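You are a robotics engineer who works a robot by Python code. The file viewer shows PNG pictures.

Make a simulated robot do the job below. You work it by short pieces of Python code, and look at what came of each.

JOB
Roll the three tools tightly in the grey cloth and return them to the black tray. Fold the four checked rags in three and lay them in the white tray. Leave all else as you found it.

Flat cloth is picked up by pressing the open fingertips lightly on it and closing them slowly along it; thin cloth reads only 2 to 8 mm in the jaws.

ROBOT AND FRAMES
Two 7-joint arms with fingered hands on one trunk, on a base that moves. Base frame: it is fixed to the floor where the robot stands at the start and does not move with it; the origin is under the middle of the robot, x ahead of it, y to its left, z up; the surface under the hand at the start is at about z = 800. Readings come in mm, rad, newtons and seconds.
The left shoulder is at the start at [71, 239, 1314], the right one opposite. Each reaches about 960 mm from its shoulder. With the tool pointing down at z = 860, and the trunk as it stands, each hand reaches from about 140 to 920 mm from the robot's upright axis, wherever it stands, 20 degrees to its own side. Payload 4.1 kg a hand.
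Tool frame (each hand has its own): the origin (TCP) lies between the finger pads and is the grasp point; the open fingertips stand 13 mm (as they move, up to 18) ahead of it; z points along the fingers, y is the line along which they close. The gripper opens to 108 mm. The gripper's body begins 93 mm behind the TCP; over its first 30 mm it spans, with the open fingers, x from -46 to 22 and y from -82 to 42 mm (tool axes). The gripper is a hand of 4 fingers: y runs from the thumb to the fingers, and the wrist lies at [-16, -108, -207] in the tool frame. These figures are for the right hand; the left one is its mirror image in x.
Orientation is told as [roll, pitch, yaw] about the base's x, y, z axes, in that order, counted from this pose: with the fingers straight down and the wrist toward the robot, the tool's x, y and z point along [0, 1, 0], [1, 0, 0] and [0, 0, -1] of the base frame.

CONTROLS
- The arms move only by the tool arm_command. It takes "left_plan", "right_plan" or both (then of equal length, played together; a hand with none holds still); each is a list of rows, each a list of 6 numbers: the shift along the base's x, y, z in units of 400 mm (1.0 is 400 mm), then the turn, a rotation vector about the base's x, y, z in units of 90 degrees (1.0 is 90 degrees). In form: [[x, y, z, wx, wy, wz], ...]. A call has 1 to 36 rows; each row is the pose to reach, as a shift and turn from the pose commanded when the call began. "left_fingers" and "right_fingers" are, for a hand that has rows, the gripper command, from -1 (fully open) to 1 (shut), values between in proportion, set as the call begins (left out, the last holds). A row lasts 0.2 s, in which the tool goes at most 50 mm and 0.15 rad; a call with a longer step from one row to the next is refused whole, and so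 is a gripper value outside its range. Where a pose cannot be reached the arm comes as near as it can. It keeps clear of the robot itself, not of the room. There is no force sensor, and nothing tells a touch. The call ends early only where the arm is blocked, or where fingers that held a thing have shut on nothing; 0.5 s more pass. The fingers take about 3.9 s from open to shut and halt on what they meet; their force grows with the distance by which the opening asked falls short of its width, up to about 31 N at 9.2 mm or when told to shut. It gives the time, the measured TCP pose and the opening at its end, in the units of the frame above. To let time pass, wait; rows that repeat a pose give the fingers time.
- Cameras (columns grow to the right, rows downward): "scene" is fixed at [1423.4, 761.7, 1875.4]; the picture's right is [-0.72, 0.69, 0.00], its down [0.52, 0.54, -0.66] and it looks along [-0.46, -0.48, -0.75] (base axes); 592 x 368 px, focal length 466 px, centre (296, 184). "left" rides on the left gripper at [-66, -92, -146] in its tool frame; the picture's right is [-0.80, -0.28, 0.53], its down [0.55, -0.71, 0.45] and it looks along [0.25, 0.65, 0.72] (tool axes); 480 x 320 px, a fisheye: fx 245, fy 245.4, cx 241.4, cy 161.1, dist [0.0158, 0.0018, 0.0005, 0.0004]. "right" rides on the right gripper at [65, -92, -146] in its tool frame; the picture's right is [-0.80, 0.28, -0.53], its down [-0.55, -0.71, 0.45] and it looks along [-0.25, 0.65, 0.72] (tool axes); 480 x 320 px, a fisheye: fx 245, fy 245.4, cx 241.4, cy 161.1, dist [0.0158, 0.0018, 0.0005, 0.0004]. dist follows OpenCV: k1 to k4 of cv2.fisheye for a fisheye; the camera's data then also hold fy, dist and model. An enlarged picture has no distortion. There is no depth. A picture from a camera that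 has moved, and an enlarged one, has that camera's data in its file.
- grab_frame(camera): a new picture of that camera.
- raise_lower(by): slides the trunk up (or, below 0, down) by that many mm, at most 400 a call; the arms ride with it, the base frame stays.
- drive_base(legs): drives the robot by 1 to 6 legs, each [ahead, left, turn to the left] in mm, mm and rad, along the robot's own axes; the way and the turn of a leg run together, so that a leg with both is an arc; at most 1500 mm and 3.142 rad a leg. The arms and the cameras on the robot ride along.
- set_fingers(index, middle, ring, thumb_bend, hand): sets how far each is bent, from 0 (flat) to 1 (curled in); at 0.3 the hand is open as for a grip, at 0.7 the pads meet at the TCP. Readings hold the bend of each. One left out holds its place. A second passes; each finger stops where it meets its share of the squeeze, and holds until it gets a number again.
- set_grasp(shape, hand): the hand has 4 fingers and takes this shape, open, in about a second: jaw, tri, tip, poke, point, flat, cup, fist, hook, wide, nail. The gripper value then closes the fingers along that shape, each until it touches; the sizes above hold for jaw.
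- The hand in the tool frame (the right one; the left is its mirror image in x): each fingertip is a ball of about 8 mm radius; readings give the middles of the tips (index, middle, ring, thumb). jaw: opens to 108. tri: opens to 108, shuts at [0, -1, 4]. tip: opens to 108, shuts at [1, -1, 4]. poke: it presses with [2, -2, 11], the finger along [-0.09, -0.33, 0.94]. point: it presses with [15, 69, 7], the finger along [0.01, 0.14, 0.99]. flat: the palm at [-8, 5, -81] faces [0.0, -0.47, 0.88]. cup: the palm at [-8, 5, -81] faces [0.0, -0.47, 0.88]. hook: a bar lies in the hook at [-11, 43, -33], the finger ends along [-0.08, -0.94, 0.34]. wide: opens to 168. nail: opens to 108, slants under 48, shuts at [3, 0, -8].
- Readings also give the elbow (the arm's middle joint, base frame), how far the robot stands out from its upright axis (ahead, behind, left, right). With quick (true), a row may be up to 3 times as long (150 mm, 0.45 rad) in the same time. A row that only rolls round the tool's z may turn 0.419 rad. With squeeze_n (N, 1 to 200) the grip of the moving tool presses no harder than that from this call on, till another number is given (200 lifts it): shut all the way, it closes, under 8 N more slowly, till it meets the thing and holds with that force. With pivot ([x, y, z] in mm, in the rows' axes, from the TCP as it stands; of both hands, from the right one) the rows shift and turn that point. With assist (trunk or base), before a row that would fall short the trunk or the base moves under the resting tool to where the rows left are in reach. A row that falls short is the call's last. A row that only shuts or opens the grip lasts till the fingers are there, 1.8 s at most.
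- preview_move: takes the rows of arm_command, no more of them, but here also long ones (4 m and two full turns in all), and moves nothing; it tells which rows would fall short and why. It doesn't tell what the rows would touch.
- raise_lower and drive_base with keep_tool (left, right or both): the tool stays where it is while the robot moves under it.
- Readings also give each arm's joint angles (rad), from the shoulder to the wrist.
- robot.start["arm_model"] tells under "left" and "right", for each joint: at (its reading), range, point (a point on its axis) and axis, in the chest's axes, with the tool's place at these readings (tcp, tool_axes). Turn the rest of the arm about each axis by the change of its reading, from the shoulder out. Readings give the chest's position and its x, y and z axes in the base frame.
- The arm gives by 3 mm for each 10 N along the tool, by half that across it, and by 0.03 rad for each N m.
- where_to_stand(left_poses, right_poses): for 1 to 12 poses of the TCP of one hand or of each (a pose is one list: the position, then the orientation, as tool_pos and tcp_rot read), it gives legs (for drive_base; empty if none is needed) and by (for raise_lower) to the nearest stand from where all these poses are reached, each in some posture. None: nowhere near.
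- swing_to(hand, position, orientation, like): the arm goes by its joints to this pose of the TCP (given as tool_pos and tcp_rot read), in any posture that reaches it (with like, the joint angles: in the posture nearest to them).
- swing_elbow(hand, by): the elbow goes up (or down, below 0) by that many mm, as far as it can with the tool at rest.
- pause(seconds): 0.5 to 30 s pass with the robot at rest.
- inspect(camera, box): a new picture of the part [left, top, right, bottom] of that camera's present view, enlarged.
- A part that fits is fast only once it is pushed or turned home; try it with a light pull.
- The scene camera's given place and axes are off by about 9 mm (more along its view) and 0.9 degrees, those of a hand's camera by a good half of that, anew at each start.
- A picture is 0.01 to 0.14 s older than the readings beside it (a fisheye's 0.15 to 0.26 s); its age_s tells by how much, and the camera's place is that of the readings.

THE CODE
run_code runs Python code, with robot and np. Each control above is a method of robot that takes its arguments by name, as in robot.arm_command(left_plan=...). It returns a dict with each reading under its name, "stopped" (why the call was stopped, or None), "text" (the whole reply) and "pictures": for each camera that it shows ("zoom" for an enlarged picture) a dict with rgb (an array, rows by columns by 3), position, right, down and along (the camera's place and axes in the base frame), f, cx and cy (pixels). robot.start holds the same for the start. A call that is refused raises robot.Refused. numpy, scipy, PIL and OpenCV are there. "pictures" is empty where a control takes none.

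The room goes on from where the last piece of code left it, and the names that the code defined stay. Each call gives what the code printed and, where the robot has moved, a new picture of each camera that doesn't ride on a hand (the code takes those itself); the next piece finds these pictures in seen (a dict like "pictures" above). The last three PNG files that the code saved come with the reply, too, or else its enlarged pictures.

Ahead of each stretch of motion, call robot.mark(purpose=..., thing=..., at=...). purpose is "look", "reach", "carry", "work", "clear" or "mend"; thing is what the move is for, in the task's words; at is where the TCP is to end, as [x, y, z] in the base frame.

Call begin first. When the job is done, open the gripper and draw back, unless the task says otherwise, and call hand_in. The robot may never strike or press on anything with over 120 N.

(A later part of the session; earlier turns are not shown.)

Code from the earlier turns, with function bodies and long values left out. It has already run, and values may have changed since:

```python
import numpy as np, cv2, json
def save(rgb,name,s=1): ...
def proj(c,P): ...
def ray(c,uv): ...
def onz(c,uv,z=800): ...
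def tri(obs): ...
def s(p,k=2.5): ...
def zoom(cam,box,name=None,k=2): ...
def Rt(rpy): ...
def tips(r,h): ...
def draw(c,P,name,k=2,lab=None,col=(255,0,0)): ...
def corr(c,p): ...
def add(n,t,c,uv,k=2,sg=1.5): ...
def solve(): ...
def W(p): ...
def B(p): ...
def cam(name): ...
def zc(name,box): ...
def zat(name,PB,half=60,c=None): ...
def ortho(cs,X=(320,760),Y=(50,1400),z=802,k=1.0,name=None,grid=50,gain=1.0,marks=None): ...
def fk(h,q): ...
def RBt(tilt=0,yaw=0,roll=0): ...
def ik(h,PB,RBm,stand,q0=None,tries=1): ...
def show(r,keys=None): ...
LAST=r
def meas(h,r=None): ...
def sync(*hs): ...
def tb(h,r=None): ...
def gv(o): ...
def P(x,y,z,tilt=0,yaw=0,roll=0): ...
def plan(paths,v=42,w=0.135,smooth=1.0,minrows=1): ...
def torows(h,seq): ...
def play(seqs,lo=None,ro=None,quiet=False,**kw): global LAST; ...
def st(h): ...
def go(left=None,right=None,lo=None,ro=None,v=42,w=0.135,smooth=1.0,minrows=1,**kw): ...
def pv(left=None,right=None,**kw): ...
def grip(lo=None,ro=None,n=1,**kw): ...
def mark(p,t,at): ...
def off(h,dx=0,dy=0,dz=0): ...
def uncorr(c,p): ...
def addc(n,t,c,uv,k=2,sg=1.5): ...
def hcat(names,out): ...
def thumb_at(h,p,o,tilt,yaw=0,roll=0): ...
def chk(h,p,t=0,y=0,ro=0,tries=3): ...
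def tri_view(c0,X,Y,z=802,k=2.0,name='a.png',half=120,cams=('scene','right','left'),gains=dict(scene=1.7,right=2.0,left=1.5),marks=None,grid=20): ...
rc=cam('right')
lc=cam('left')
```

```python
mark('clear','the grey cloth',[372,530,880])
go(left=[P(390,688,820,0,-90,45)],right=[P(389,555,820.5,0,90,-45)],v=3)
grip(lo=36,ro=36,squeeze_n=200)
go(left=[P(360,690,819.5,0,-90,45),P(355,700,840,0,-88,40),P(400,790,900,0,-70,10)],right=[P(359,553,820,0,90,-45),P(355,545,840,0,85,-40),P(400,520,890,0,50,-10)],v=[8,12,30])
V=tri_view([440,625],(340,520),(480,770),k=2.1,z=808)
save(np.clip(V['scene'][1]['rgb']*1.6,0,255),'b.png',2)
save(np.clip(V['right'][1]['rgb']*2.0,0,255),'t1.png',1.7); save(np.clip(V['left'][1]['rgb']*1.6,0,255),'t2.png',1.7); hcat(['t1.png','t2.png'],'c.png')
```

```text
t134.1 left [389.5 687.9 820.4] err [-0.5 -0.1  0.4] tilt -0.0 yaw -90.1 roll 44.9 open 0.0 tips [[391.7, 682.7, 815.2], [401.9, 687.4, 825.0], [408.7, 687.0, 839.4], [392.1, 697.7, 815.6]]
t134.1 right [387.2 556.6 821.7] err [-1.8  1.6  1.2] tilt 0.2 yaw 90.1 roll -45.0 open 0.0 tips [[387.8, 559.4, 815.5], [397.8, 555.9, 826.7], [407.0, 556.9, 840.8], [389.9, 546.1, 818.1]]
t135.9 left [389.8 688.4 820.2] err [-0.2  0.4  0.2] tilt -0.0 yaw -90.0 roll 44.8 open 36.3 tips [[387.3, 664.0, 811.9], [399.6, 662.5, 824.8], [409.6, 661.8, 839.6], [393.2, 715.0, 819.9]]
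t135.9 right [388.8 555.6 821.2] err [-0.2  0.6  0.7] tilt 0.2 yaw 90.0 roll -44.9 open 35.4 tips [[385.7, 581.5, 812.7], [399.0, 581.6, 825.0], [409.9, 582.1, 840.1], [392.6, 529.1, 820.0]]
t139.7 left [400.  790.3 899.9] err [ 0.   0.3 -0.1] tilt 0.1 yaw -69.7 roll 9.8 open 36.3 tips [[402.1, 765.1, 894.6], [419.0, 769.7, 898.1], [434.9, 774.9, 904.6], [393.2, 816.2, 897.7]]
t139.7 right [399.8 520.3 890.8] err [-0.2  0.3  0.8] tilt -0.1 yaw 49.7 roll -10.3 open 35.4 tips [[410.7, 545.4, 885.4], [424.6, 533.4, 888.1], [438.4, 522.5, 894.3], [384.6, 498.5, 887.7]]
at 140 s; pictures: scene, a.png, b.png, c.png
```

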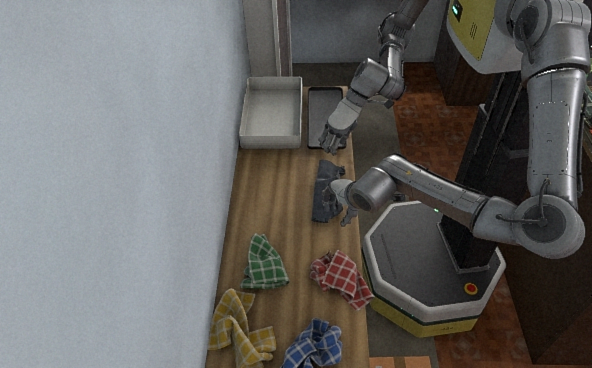

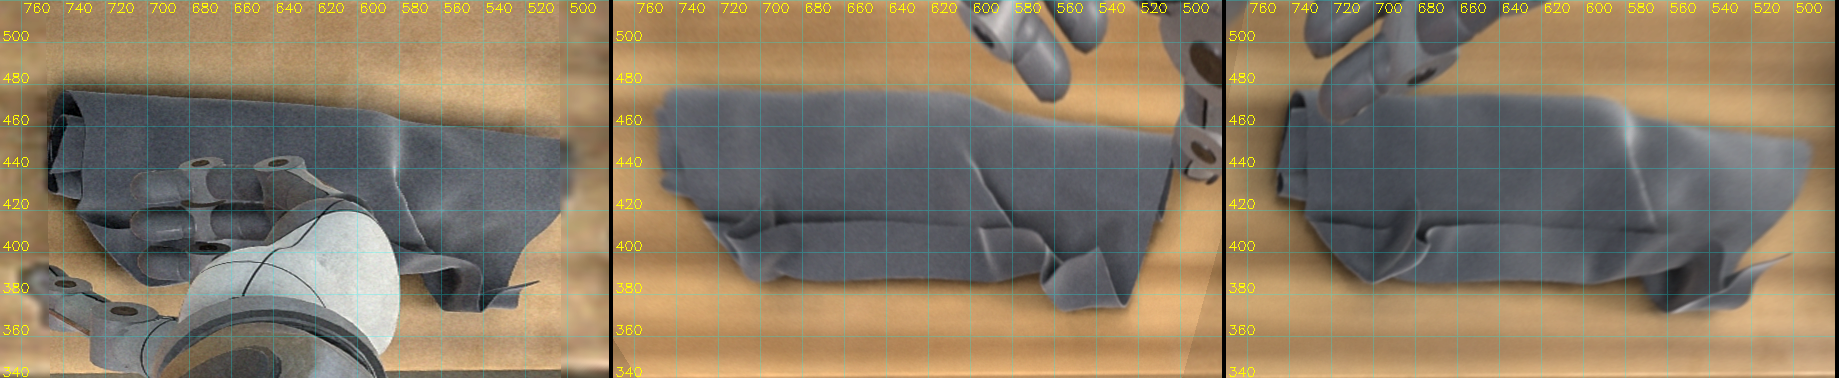

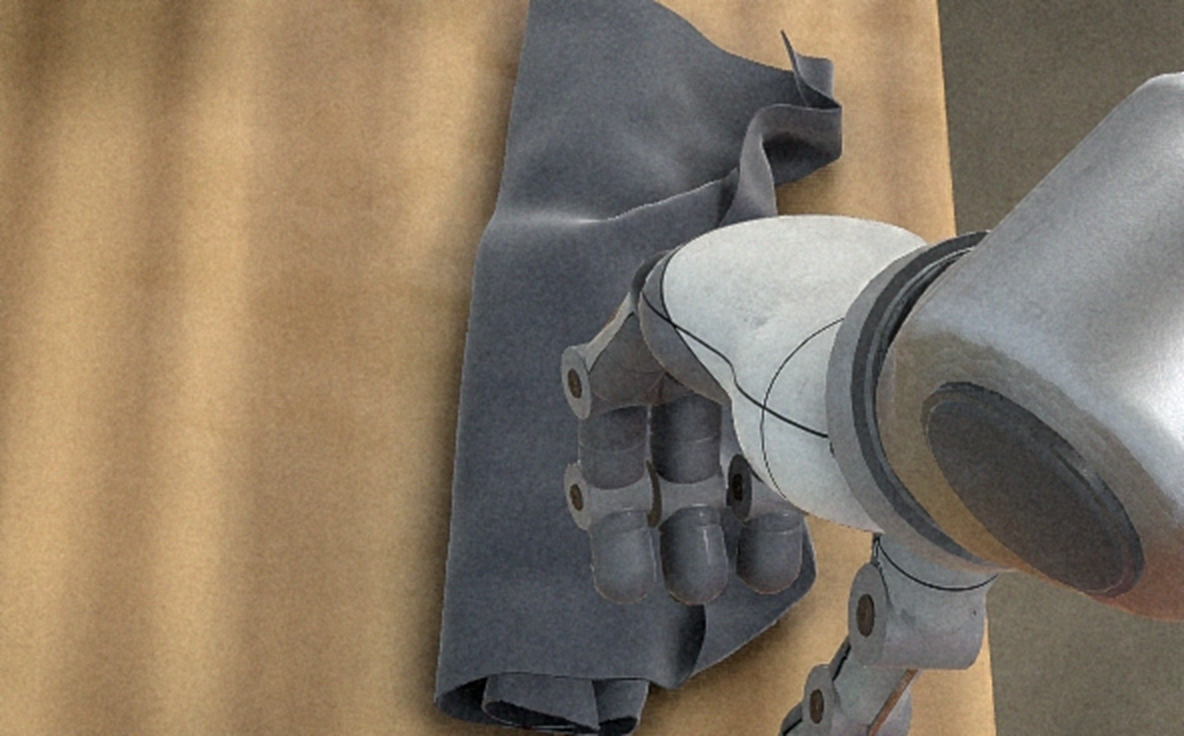

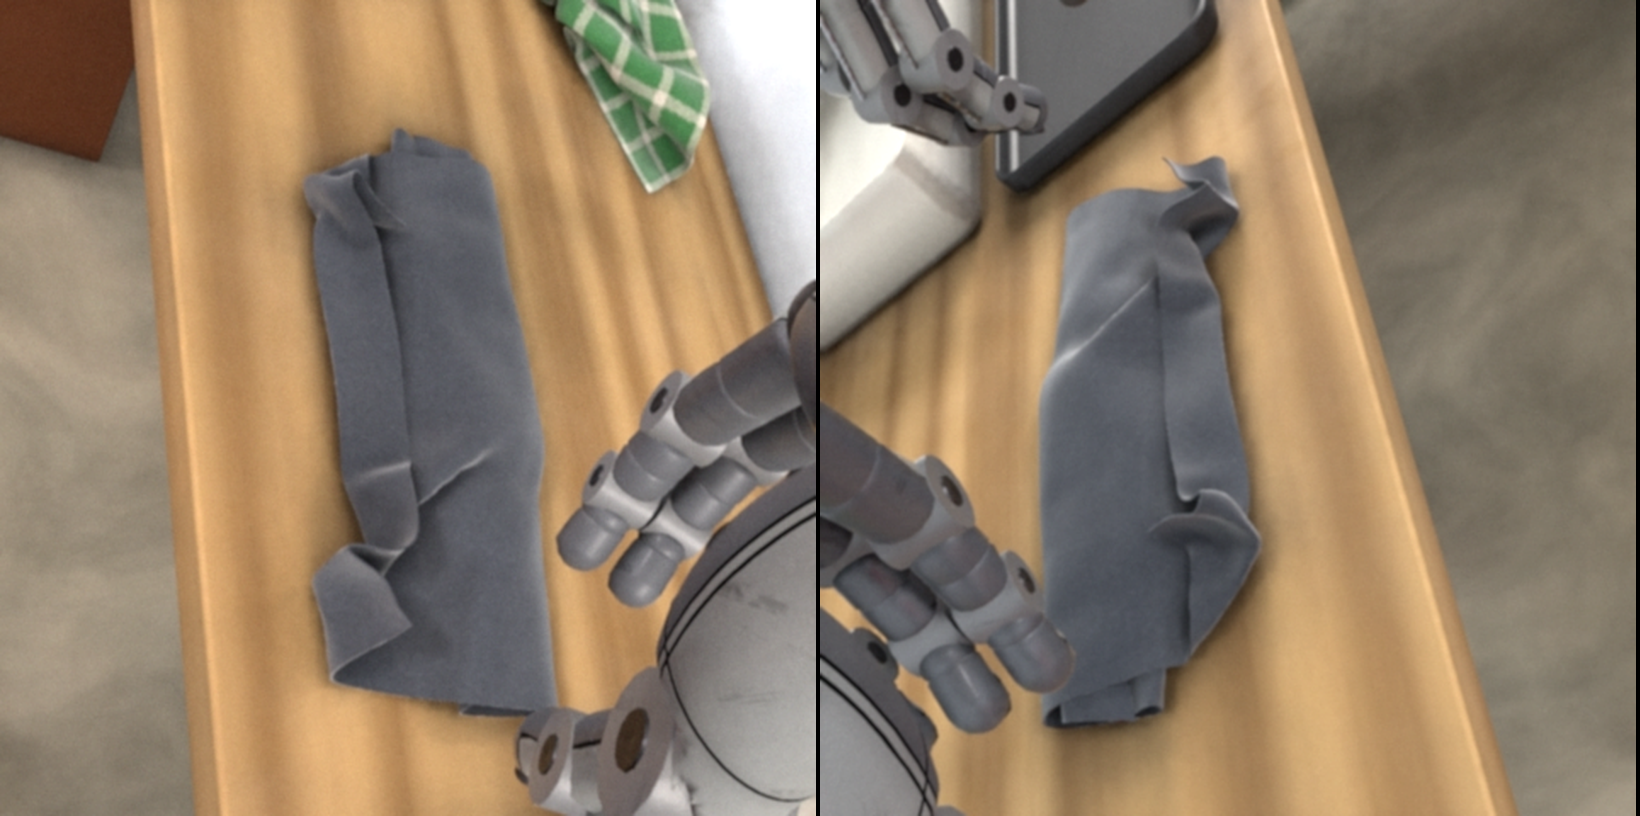

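```python
def fing_at(h,p,o,tilt,yaw=0,roll=0):
    m=RBt(tilt,yaw,roll)
    return (np.array(p,float)-m@np.array([0,(8.0+o/2),4.4]),m)
mark('work','the grey cloth',[325,635,820])
F=lambda x,z,t=-10: fing_at('right',[x,636,z],58,t,0)
go(right=[F(425,865),F(428,832)],ro=58,v=[30,12])
go(right=[F(420,823),F(409,817),F(395,813.5),F(362,812.8),F(358,830),P(440,636,865,1.5,0)],v=[6,6,6,8,10,25],smooth=0.6)
V=tri_view([440,625],(340,520),(480,770),k=2.1,z=808)
save(np.clip(V['right'][1]['rgb']*2.0,0,255),'t1.png',1.7); save(np.clip(V['left'][1]['rgb']*1.6,0,255),'t2.png',1.7); hcat(['t1.png','t2.png'],'c.png')
```

```text
t142.3 right [392.3 636.7 842.8] err [-0.   0.7  0. ] tilt -9.9 yaw -0.2 roll -0.2 open 56.4 tips [[428.4, 645.0, 832.6], [428.4, 628.3, 831.0], [428.1, 608.8, 835.1], [355.0, 632.4, 845.8]]
t146.5 right [440.1 636.4 866. ] err [0.1 0.4 1. ] tilt 1.6 yaw -0.1 roll 0.0 open 56.4 tips [[477.5, 644.8, 863.2], [477.8, 628.1, 861.7], [476.8, 608.6, 865.5], [403.0, 632.1, 861.5]]
at 146 s; pictures: scene, a.png, c.png
```

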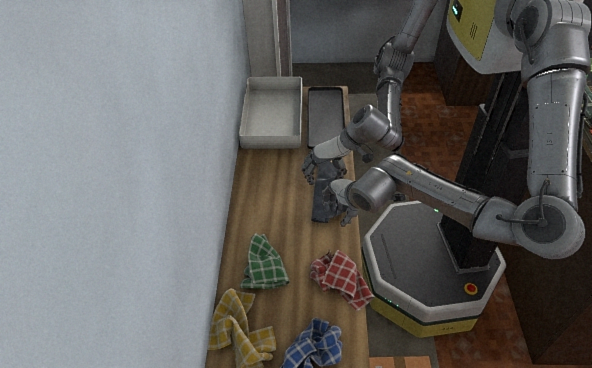

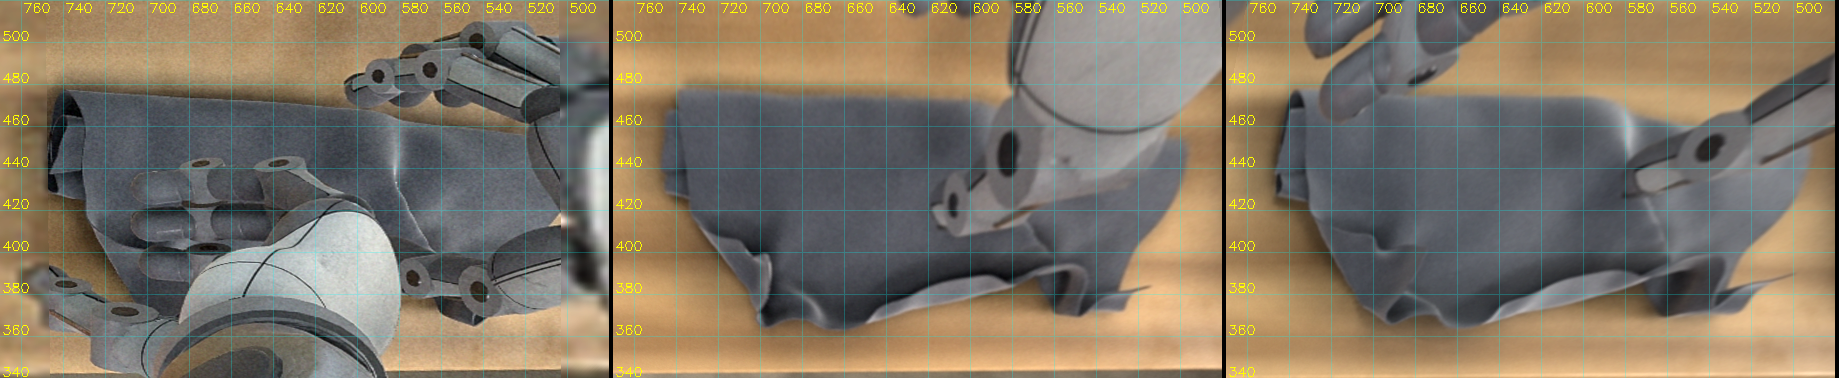

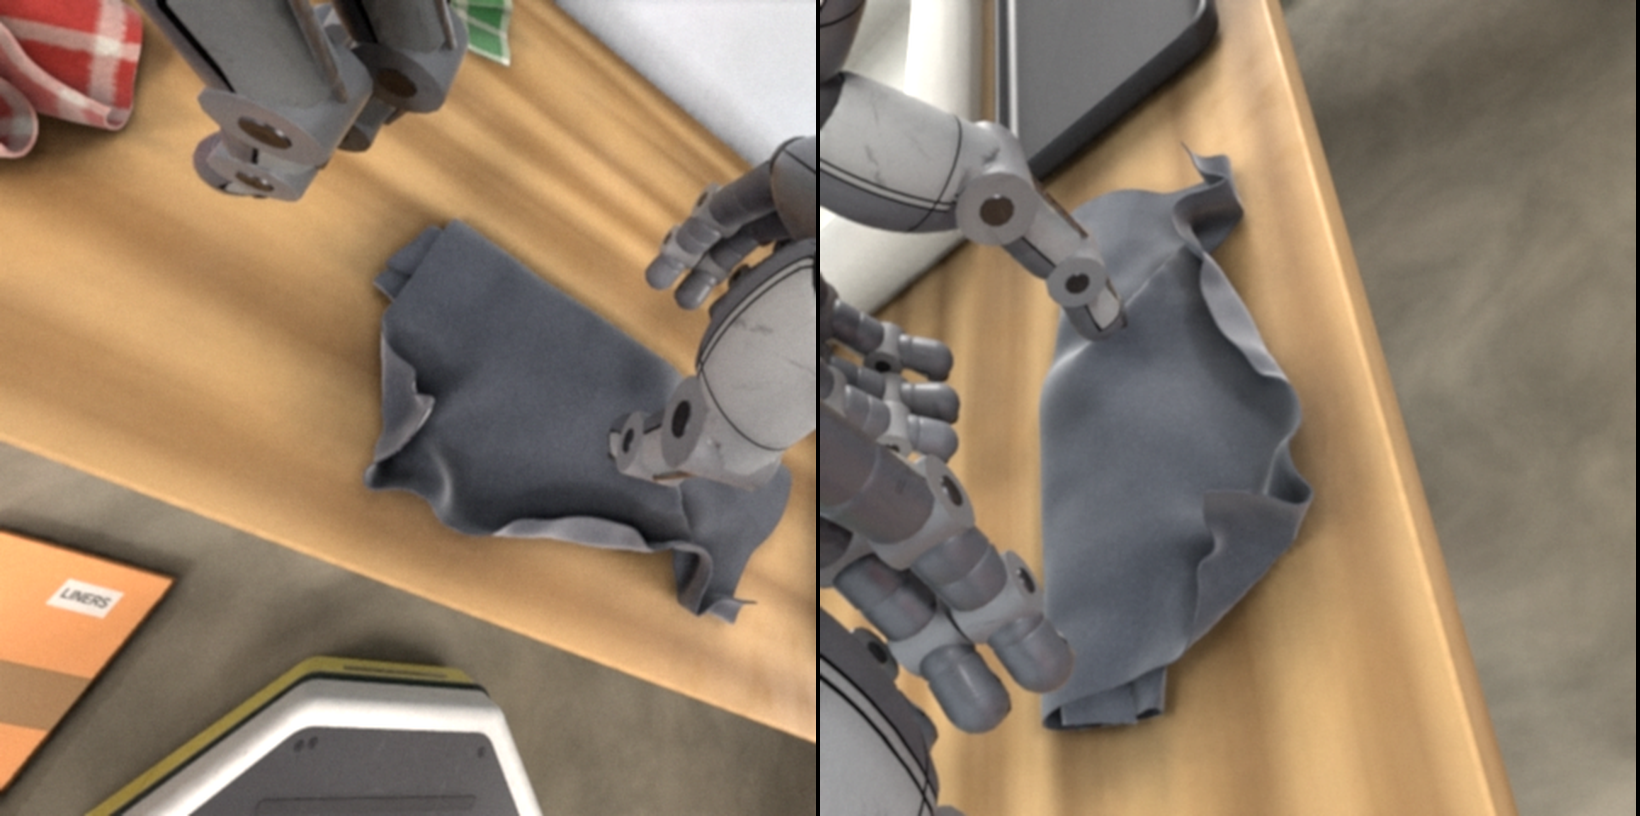

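```python
mark('reach','the rolled tools',[450,640,814])
go(right=[P(449.5,640,835,1,0),P(449.5,640,814,1,0)],v=[16,7])
grip(ro=20,squeeze_n=14)
print(LAST['right_fingertips'])
mark('carry','the rolled tools',[425,300,822])
go(right=[P(449,640,828,1,0),P(445,636,872,1,0)],v=[5,12])
print(LAST['right_fingertips'])
lc=cam('left'); rc=cam('right')
save(np.clip(zat('scene',[440,625,850],130)['rgb']*1.6,0,255),'b.png',2)
save(np.clip(zat('right',[440,625,850],110,rc)['rgb']*2.0,0,255),'t1.png',1.7); save(np.clip(zat('left',[440,625,850],110,lc)['rgb']*1.6,0,255),'t2.png',1.7); hcat(['t1.png','t2.png'],'c.png')
```

```text
t147.9 right [449.6 640.7 814.6] err [0.1 0.7 0.6] tilt 1.1 yaw -0.1 roll -0.1 open 56.7 tips [[487.0, 649.1, 811.5], [487.3, 632.4, 809.9], [486.3, 612.9, 813.9], [412.5, 636.4, 810.4]]
t149.4 right [449.5 640.7 815.3] err [0.  0.7 1.3] tilt 1.1 yaw -0.1 roll -0.1 open 33.0 tips [[474.4, 649.3, 811.8], [474.1, 632.2, 811.5], [472.5, 612.7, 814.5], [420.8, 638.7, 810.4]]
[[8.6, 24.8, 4.0], [-8.5, 24.5, 4.3], [-28.0, 23.0, 1.3], [-2.0, -28.8, 4.4]]
t151.6 right [445.2 636.4 872.2] err [0.2 0.4 0.2] tilt 1.1 yaw -0.2 roll -0.1 open 31.8 tips [[468.9, 644.1, 868.1], [469.7, 627.8, 868.4], [467.9, 609.3, 871.5], [416.5, 634.5, 867.3]]
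[[7.8, 23.6, 4.5], [-8.5, 24.5, 4.3], [-27.0, 22.8, 1.2], [-2.0, -28.8, 4.4]]
at 153 s; pictures: scene, b.png, c.png
```

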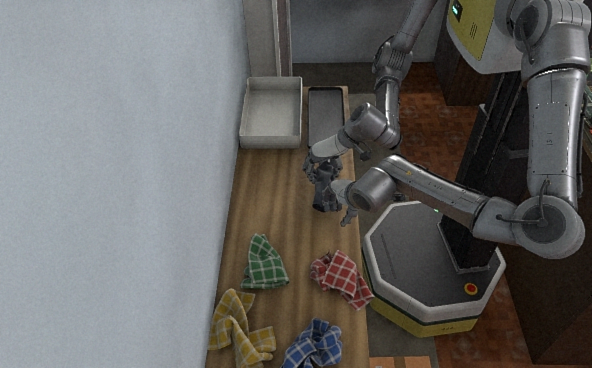

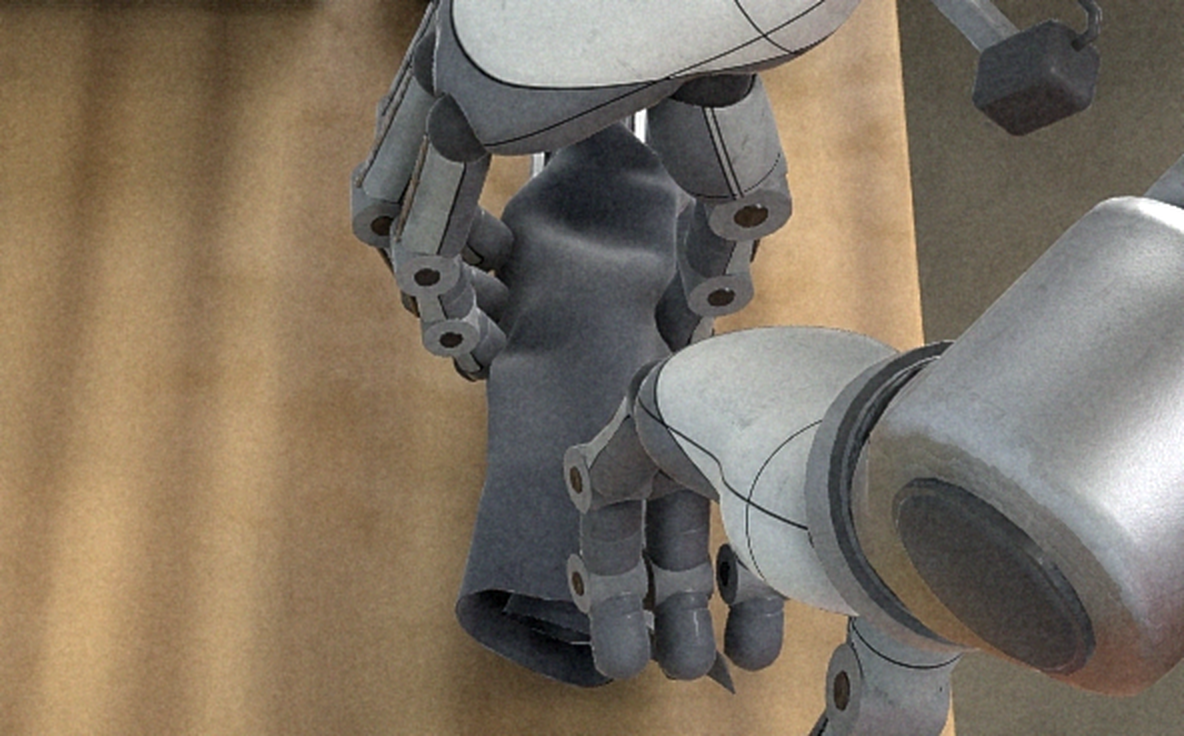

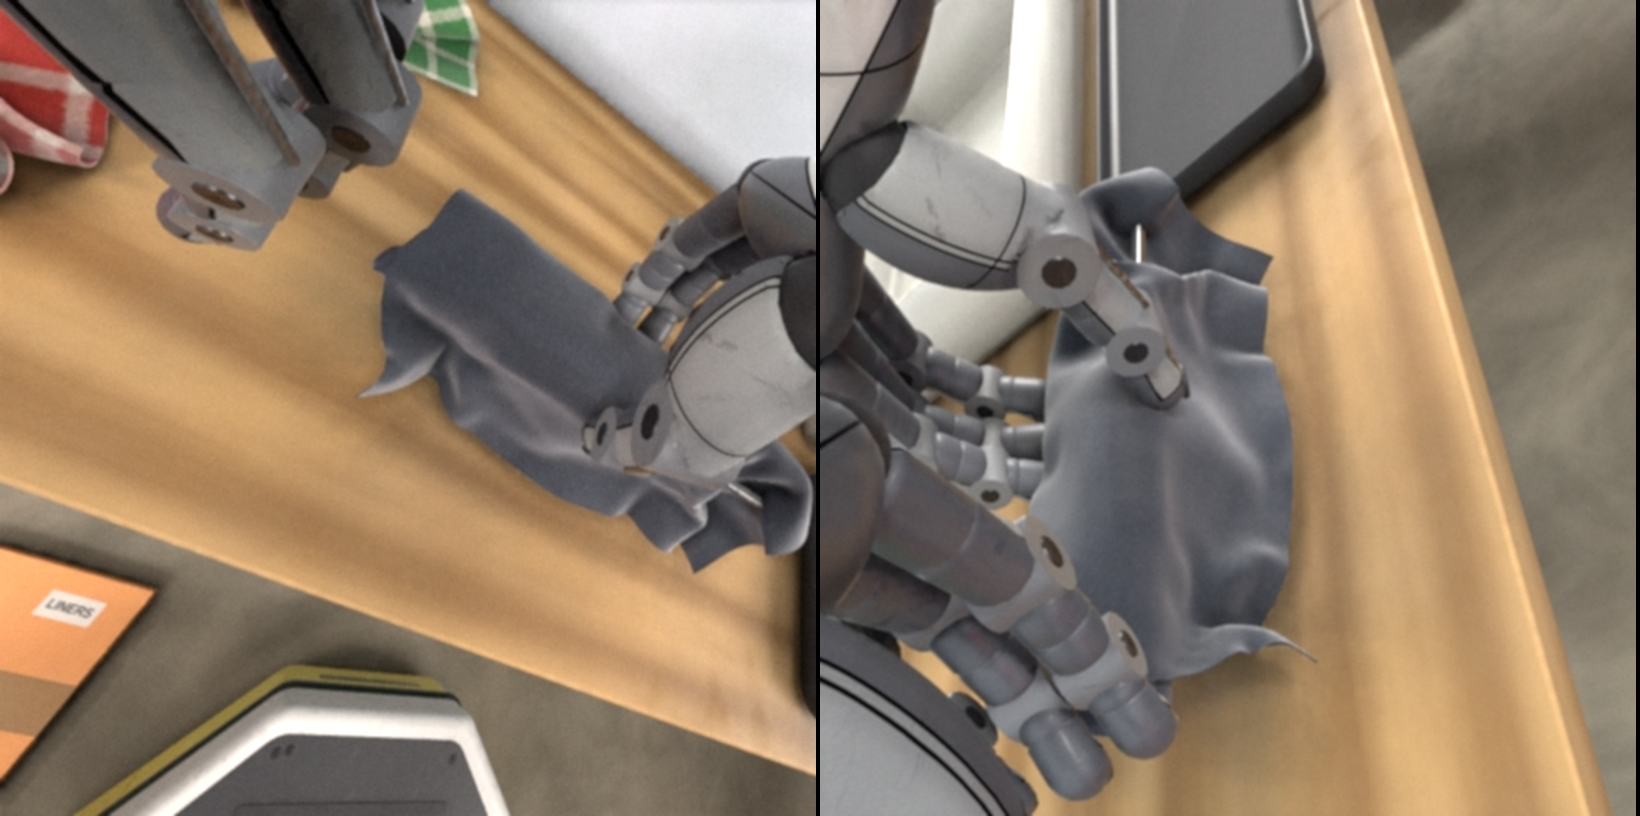

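```python
lc=cam('left'); rc=cam('right')
save(np.clip(zat('right',[435,545,860],50,rc)['rgb']*2.0,0,255),'t1.png',1.7); save(np.clip(zat('left',[440,550,860],50,lc)['rgb']*1.6,0,255),'t2.png',1.7); hcat(['t1.png','t2.png'],'a.png')
save(np.clip(zat('scene',[445,570,865],50)['rgb']*1.6,0,255),'b.png',2)
save(np.clip(rc['rgb']*2.0,0,255),'c.png',2.5)
```

```text
at 158 s; pictures: a.png, b.png, c.png
```

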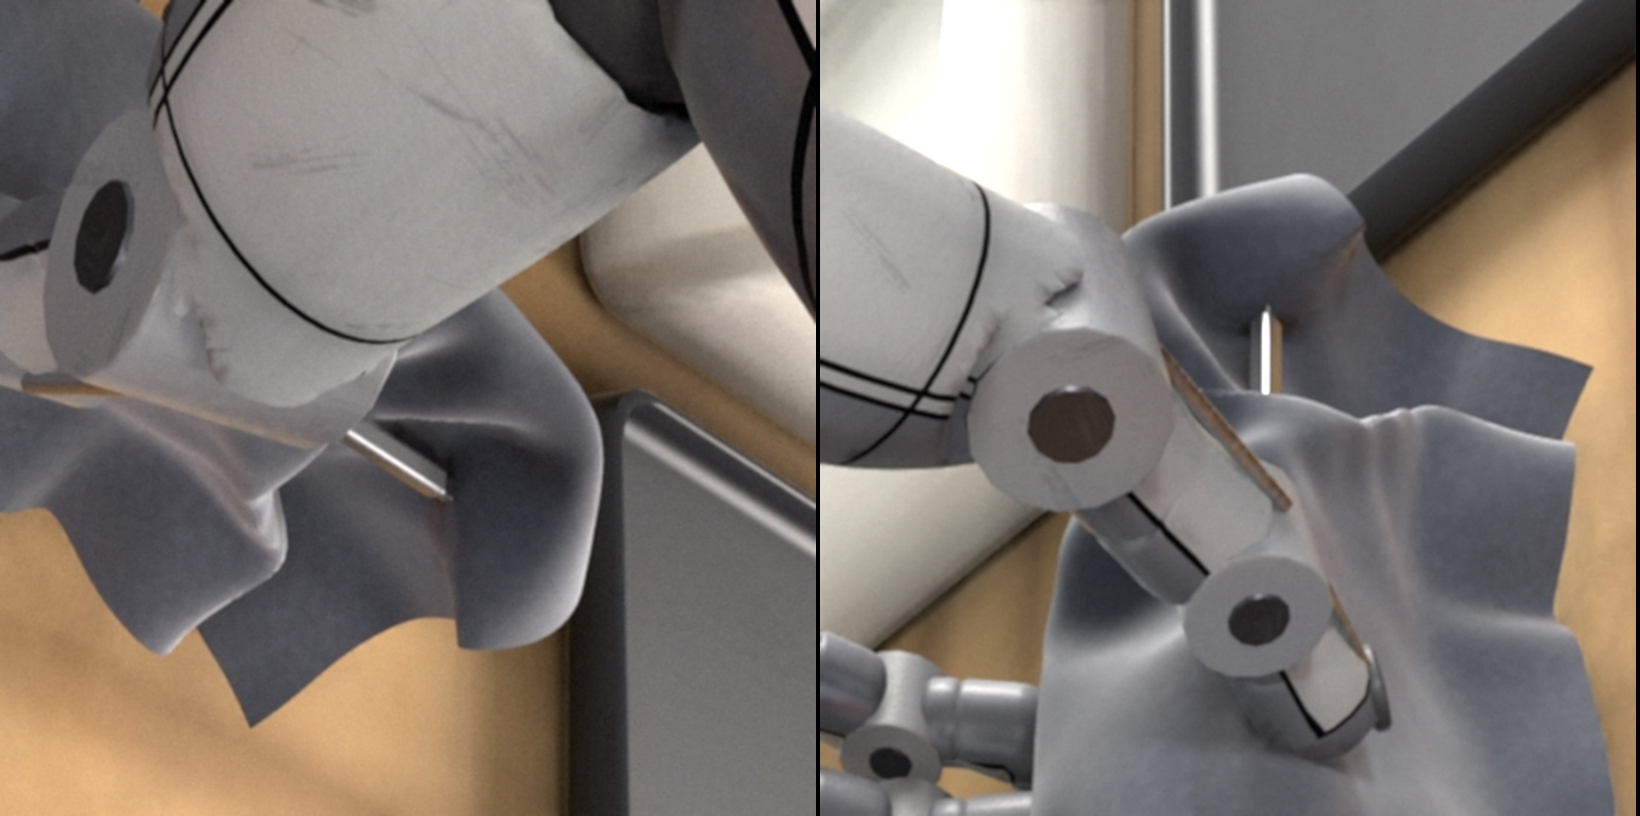

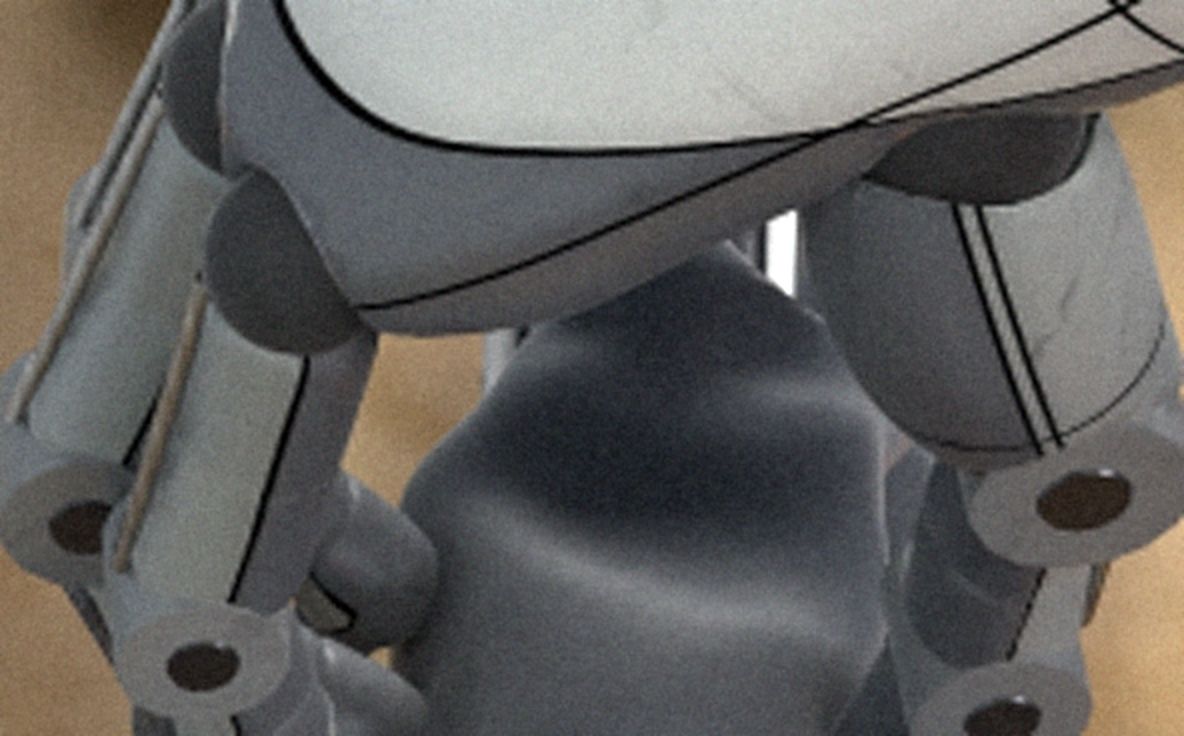

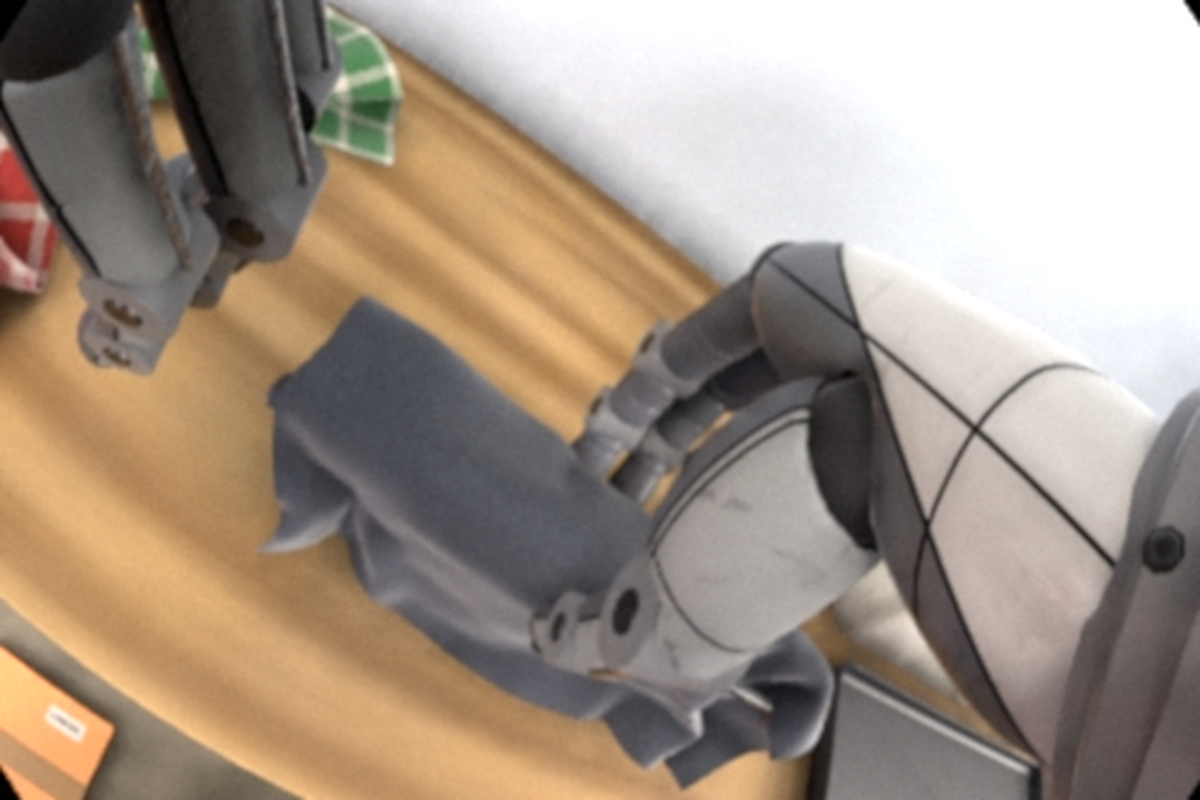

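```python
mark('work','the rolled tools',[435,636,821])
go(right=[P(520,636,888,28,0),P(548,636,872,35,0),P(530,636,850,32,0),P(490,636,832,18,0),P(455,636,824,6,0),P(432,636,821,1,0)],v=[24,18,12,14,14,12],w=0.12)
print(LAST['right_fingertips'])
lc=cam('left'); rc=cam('right')
save(np.clip(zat('scene',[435,625,815],130)['rgb']*1.6,0,255),'b.png',2)
save(np.clip(zat('right',[435,625,815],110,rc)['rgb']*2.0,0,255),'t1.png',1.7); save(np.clip(zat('left',[435,625,815],110,lc)['rgb']*1.6,0,255),'t2.png',1.7); hcat(['t1.png','t2.png'],'c.png')
```

```text
t162.1 right [432.2 636.5 821.3] err [0.2 0.5 0.3] tilt 1.0 yaw 0.0 roll 0.0 open 31.5 tips [[455.9, 644.3, 817.2], [456.8, 628.0, 817.4], [455.0, 609.5, 820.5], [403.5, 634.5, 816.4]]
[[7.8, 23.6, 4.5], [-8.5, 24.5, 4.3], [-27.0, 22.8, 1.2], [-2.0, -28.8, 4.4]]
at 164 s; pictures: scene, b.png, c.png
```

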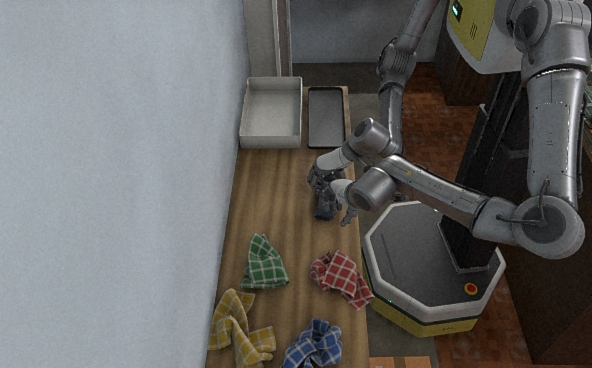

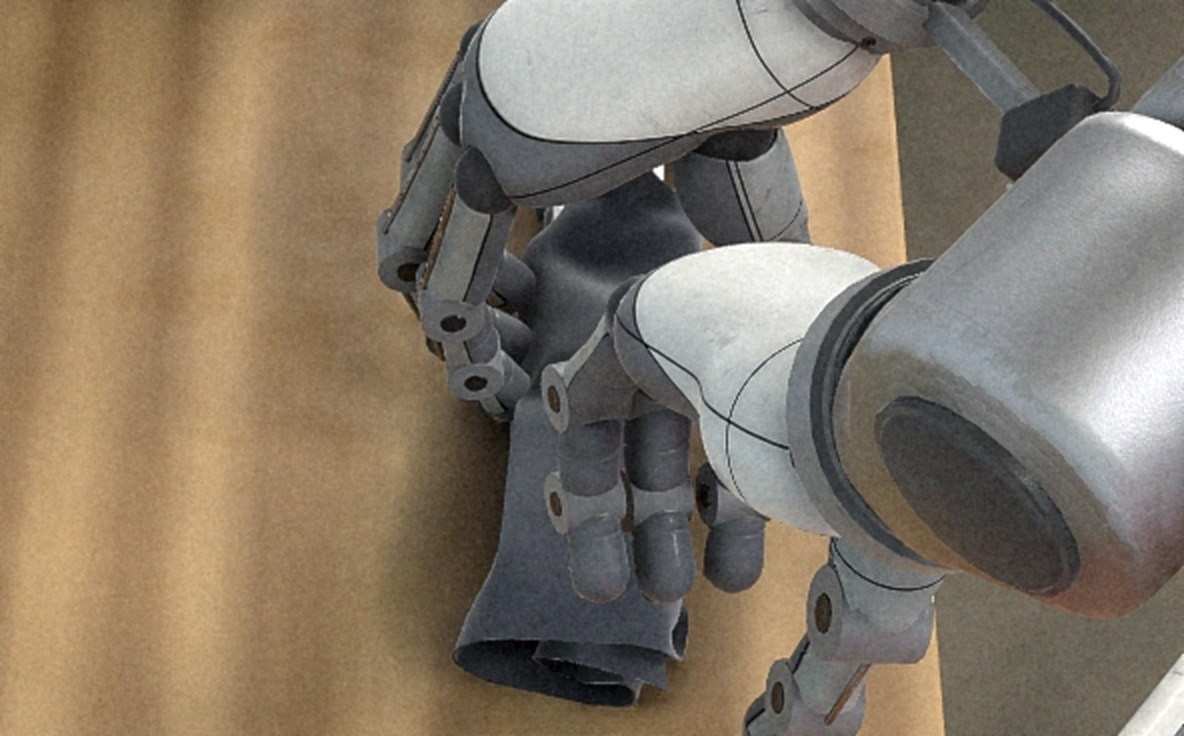

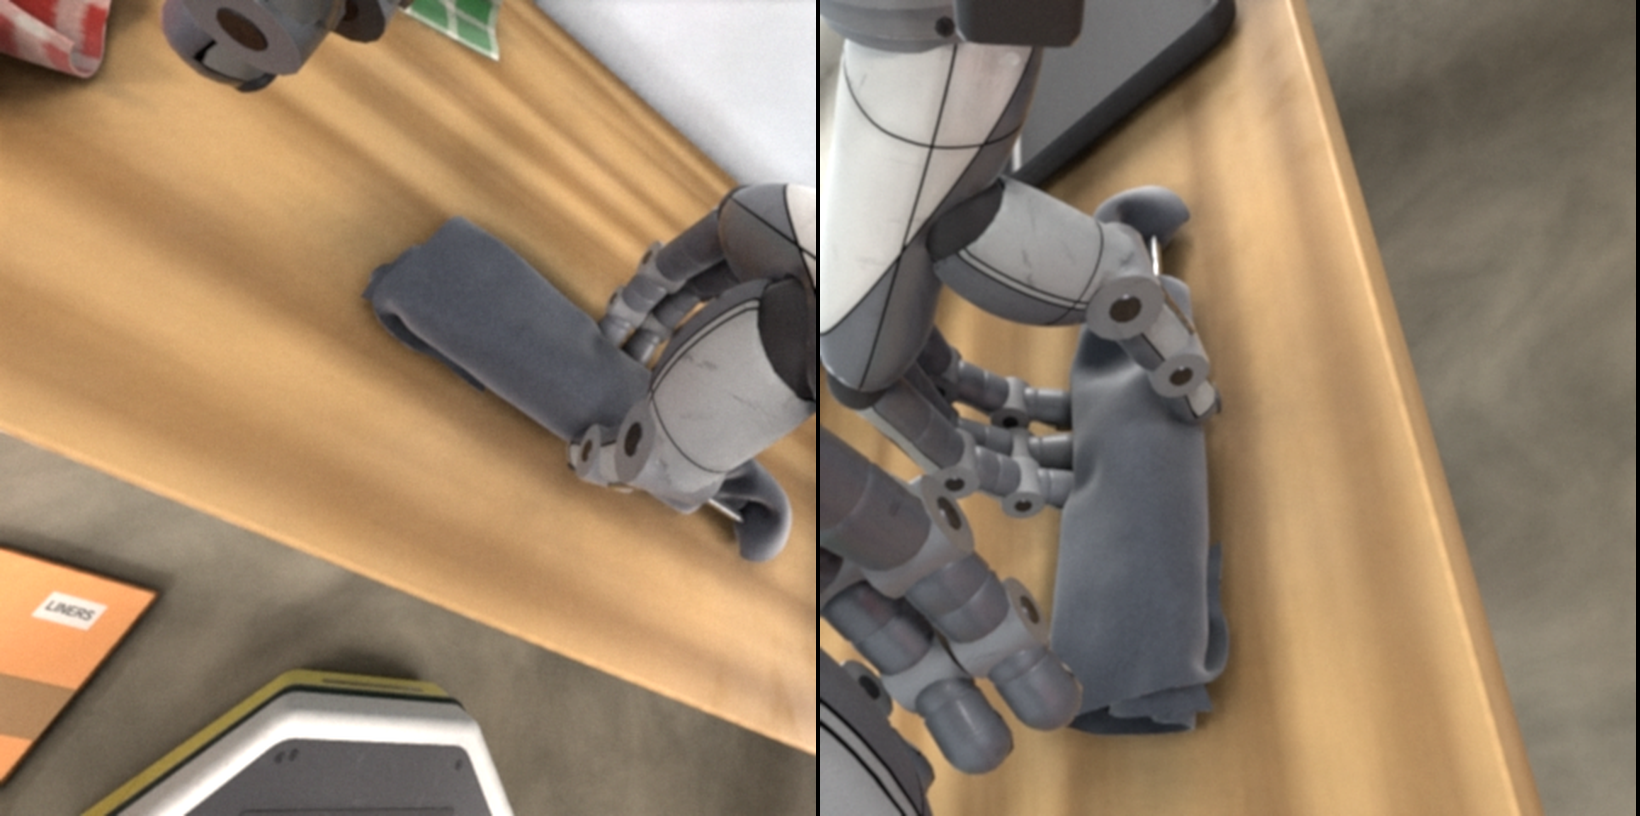

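```python
mark('look','the rolled tools',[450,470,900])
go(right=[P(430,636,815.5,1,0)],v=4)
grip(ro=50,squeeze_n=200)
go(right=[P(430,636,850,1,0),P(470,480,885,0,20)],v=[14,35])
V=tri_view([430,625],(350,520),(480,770),k=2.1,z=810)
save(np.clip(zat('scene',[430,560,810],60,V['scene'][0])['rgb']*1.6,0,255),'b.png',2)
save(np.clip(zat('right',[430,570,810],65,V['right'][0])['rgb']*2.0,0,255),'t1.png',1.7); save(np.clip(zat('left',[430,570,810],65,V['left'][0])['rgb']*1.6,0,255),'t2.png',1.7); hcat(['t1.png','t2.png'],'c.png')
```

```text
t164.7 right [430.3 637.1 817.8] err [0.3 1.1 2.3] tilt 1.1 yaw 0.0 roll 0.0 open 31.8 tips [[454.0, 644.9, 813.7], [454.9, 628.6, 814.0], [453.2, 610.1, 817.0], [401.6, 635.1, 812.9]]
t165.8 right [429.9 636.7 815.6] err [-0.1  0.7  0.1] tilt 1.1 yaw 0.0 roll 0.0 open 49.8 tips [[463.0, 645.8, 812.2], [462.1, 627.0, 812.2], [463.5, 609.9, 816.1], [397.0, 633.3, 812.8]]
t168.1 right [470.7 481.1 885.3] err [0.7 1.1 0.3] tilt -0.0 yaw 20.0 roll 0.0 open 49.5 tips [[498.7, 500.9, 881.3], [504.3, 482.9, 881.3], [511.4, 467.3, 885.2], [440.9, 466.7, 883.1]]
at 168 s; pictures: scene, a.png, b.png, c.png
```

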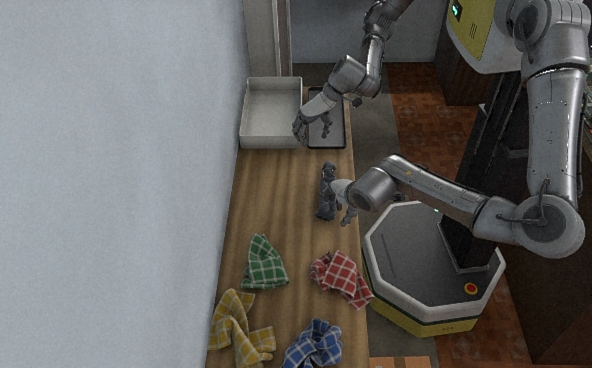

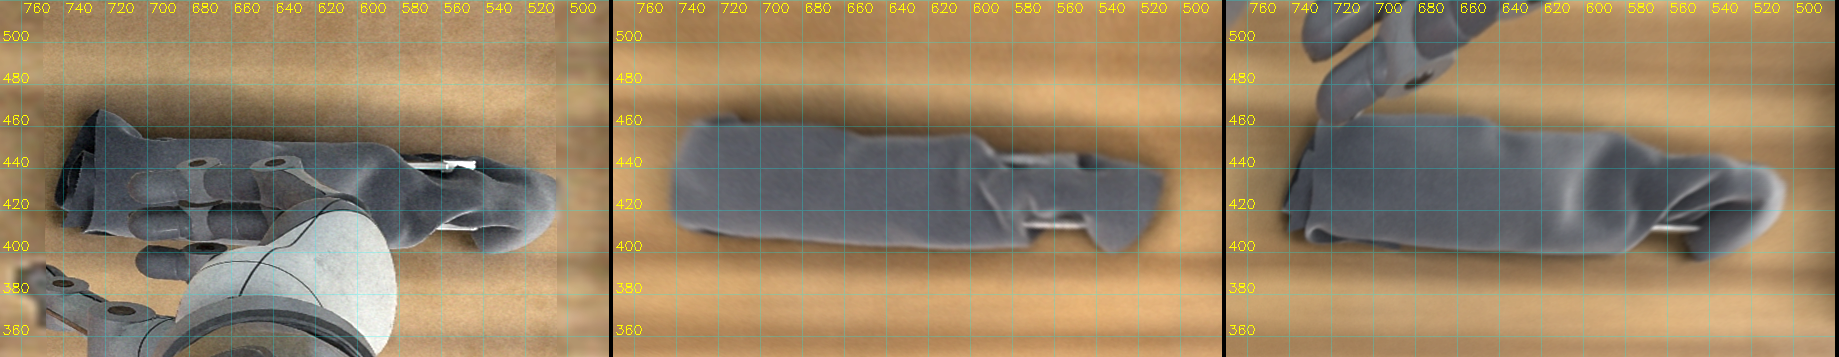

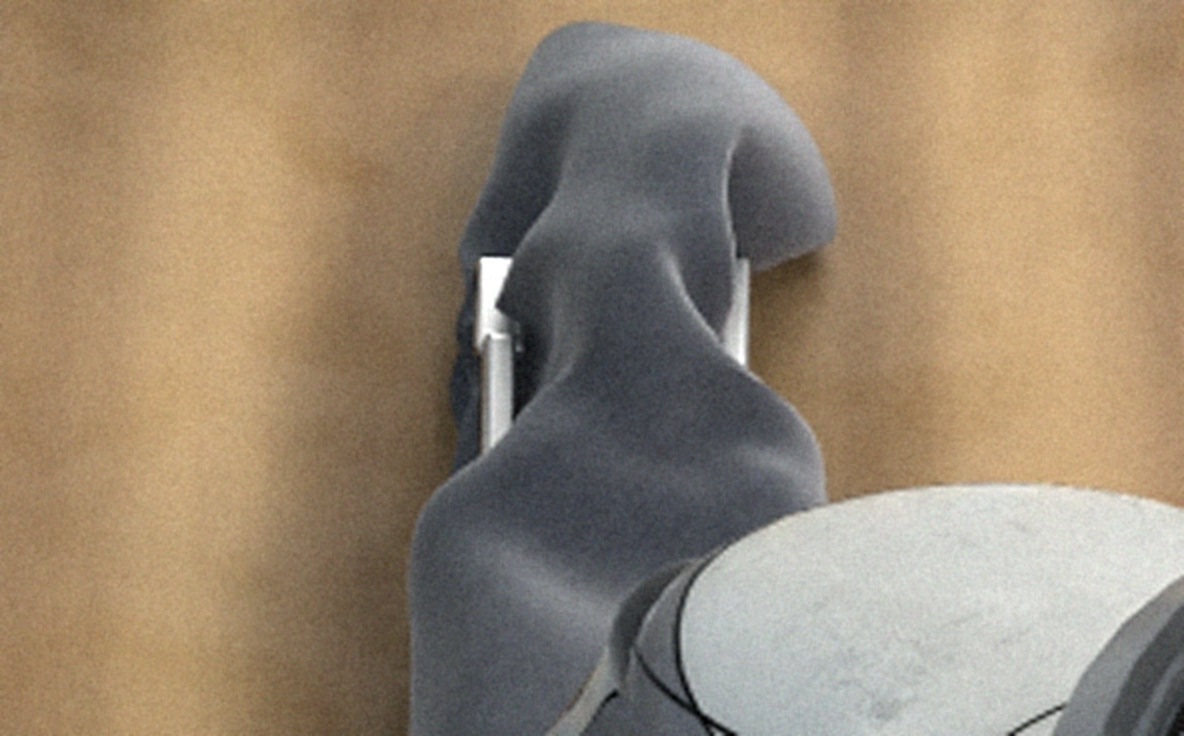

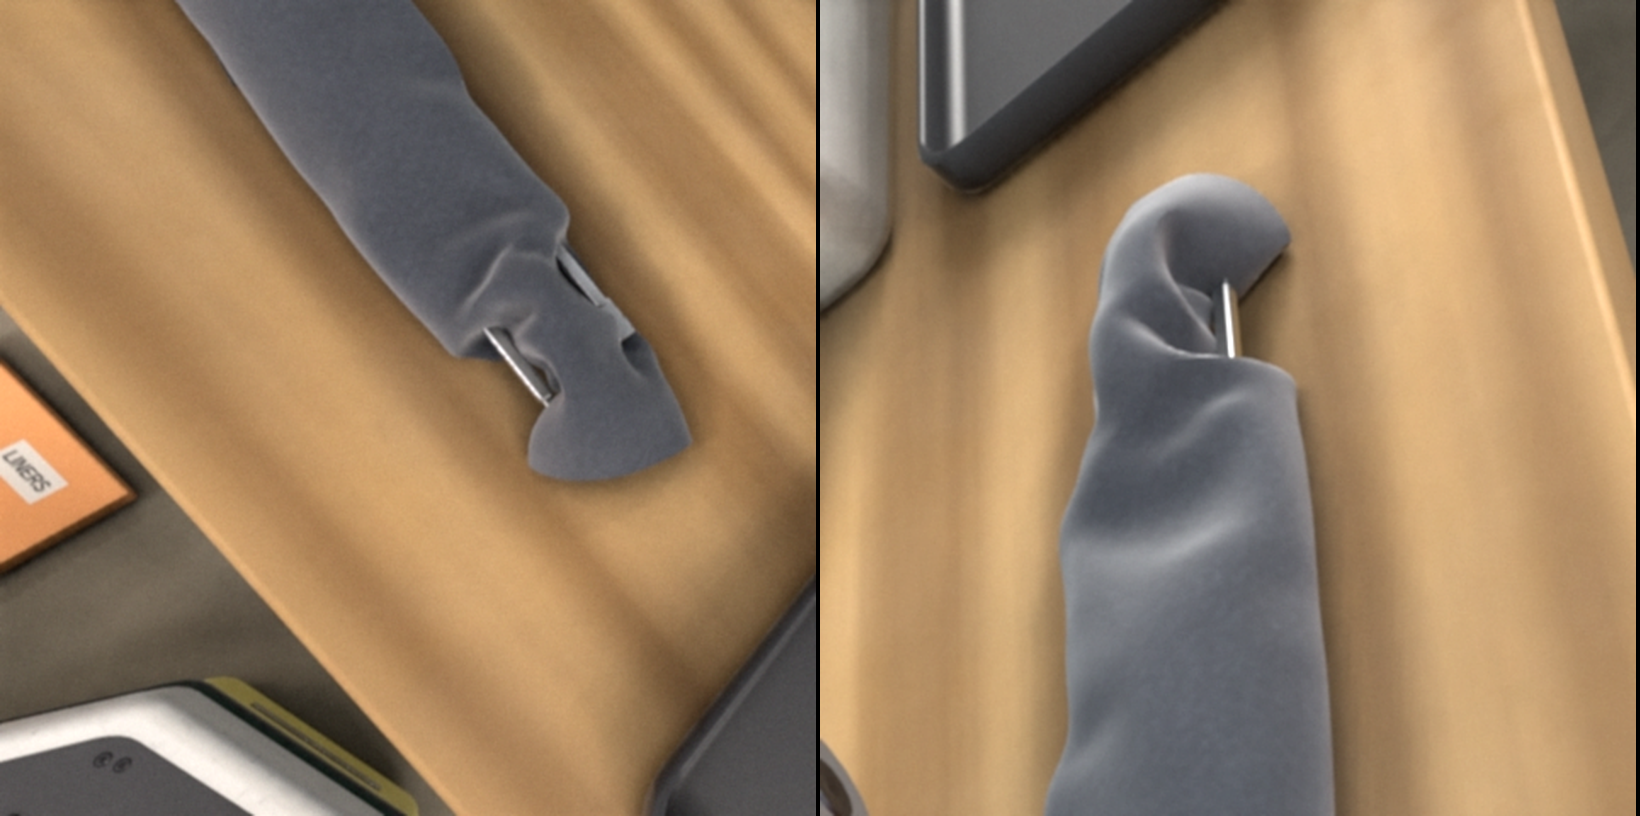

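```python
z=zc('scene',[295,80,365,155]); ortho([z],X=(330,520),Y=(100,470),z=818,k=3,name='a.png',gain=1.6,grid=20)
save(np.clip(zat('scene',[432,725,810],45,V['scene'][0])['rgb']*1.7,0,255),'b.png',2)
save(np.clip(zat('right',[430,680,810],70,V['right'][0])['rgb']*2.0,0,255),'t1.png',1.7); save(np.clip(zat('left',[430,700,810],55,V['left'][0])['rgb']*1.6,0,255),'t2.png',1.7); hcat(['t1.png','t2.png'],'c.png')
```

```text
at 168 s; pictures: a.png, b.png, c.png
```

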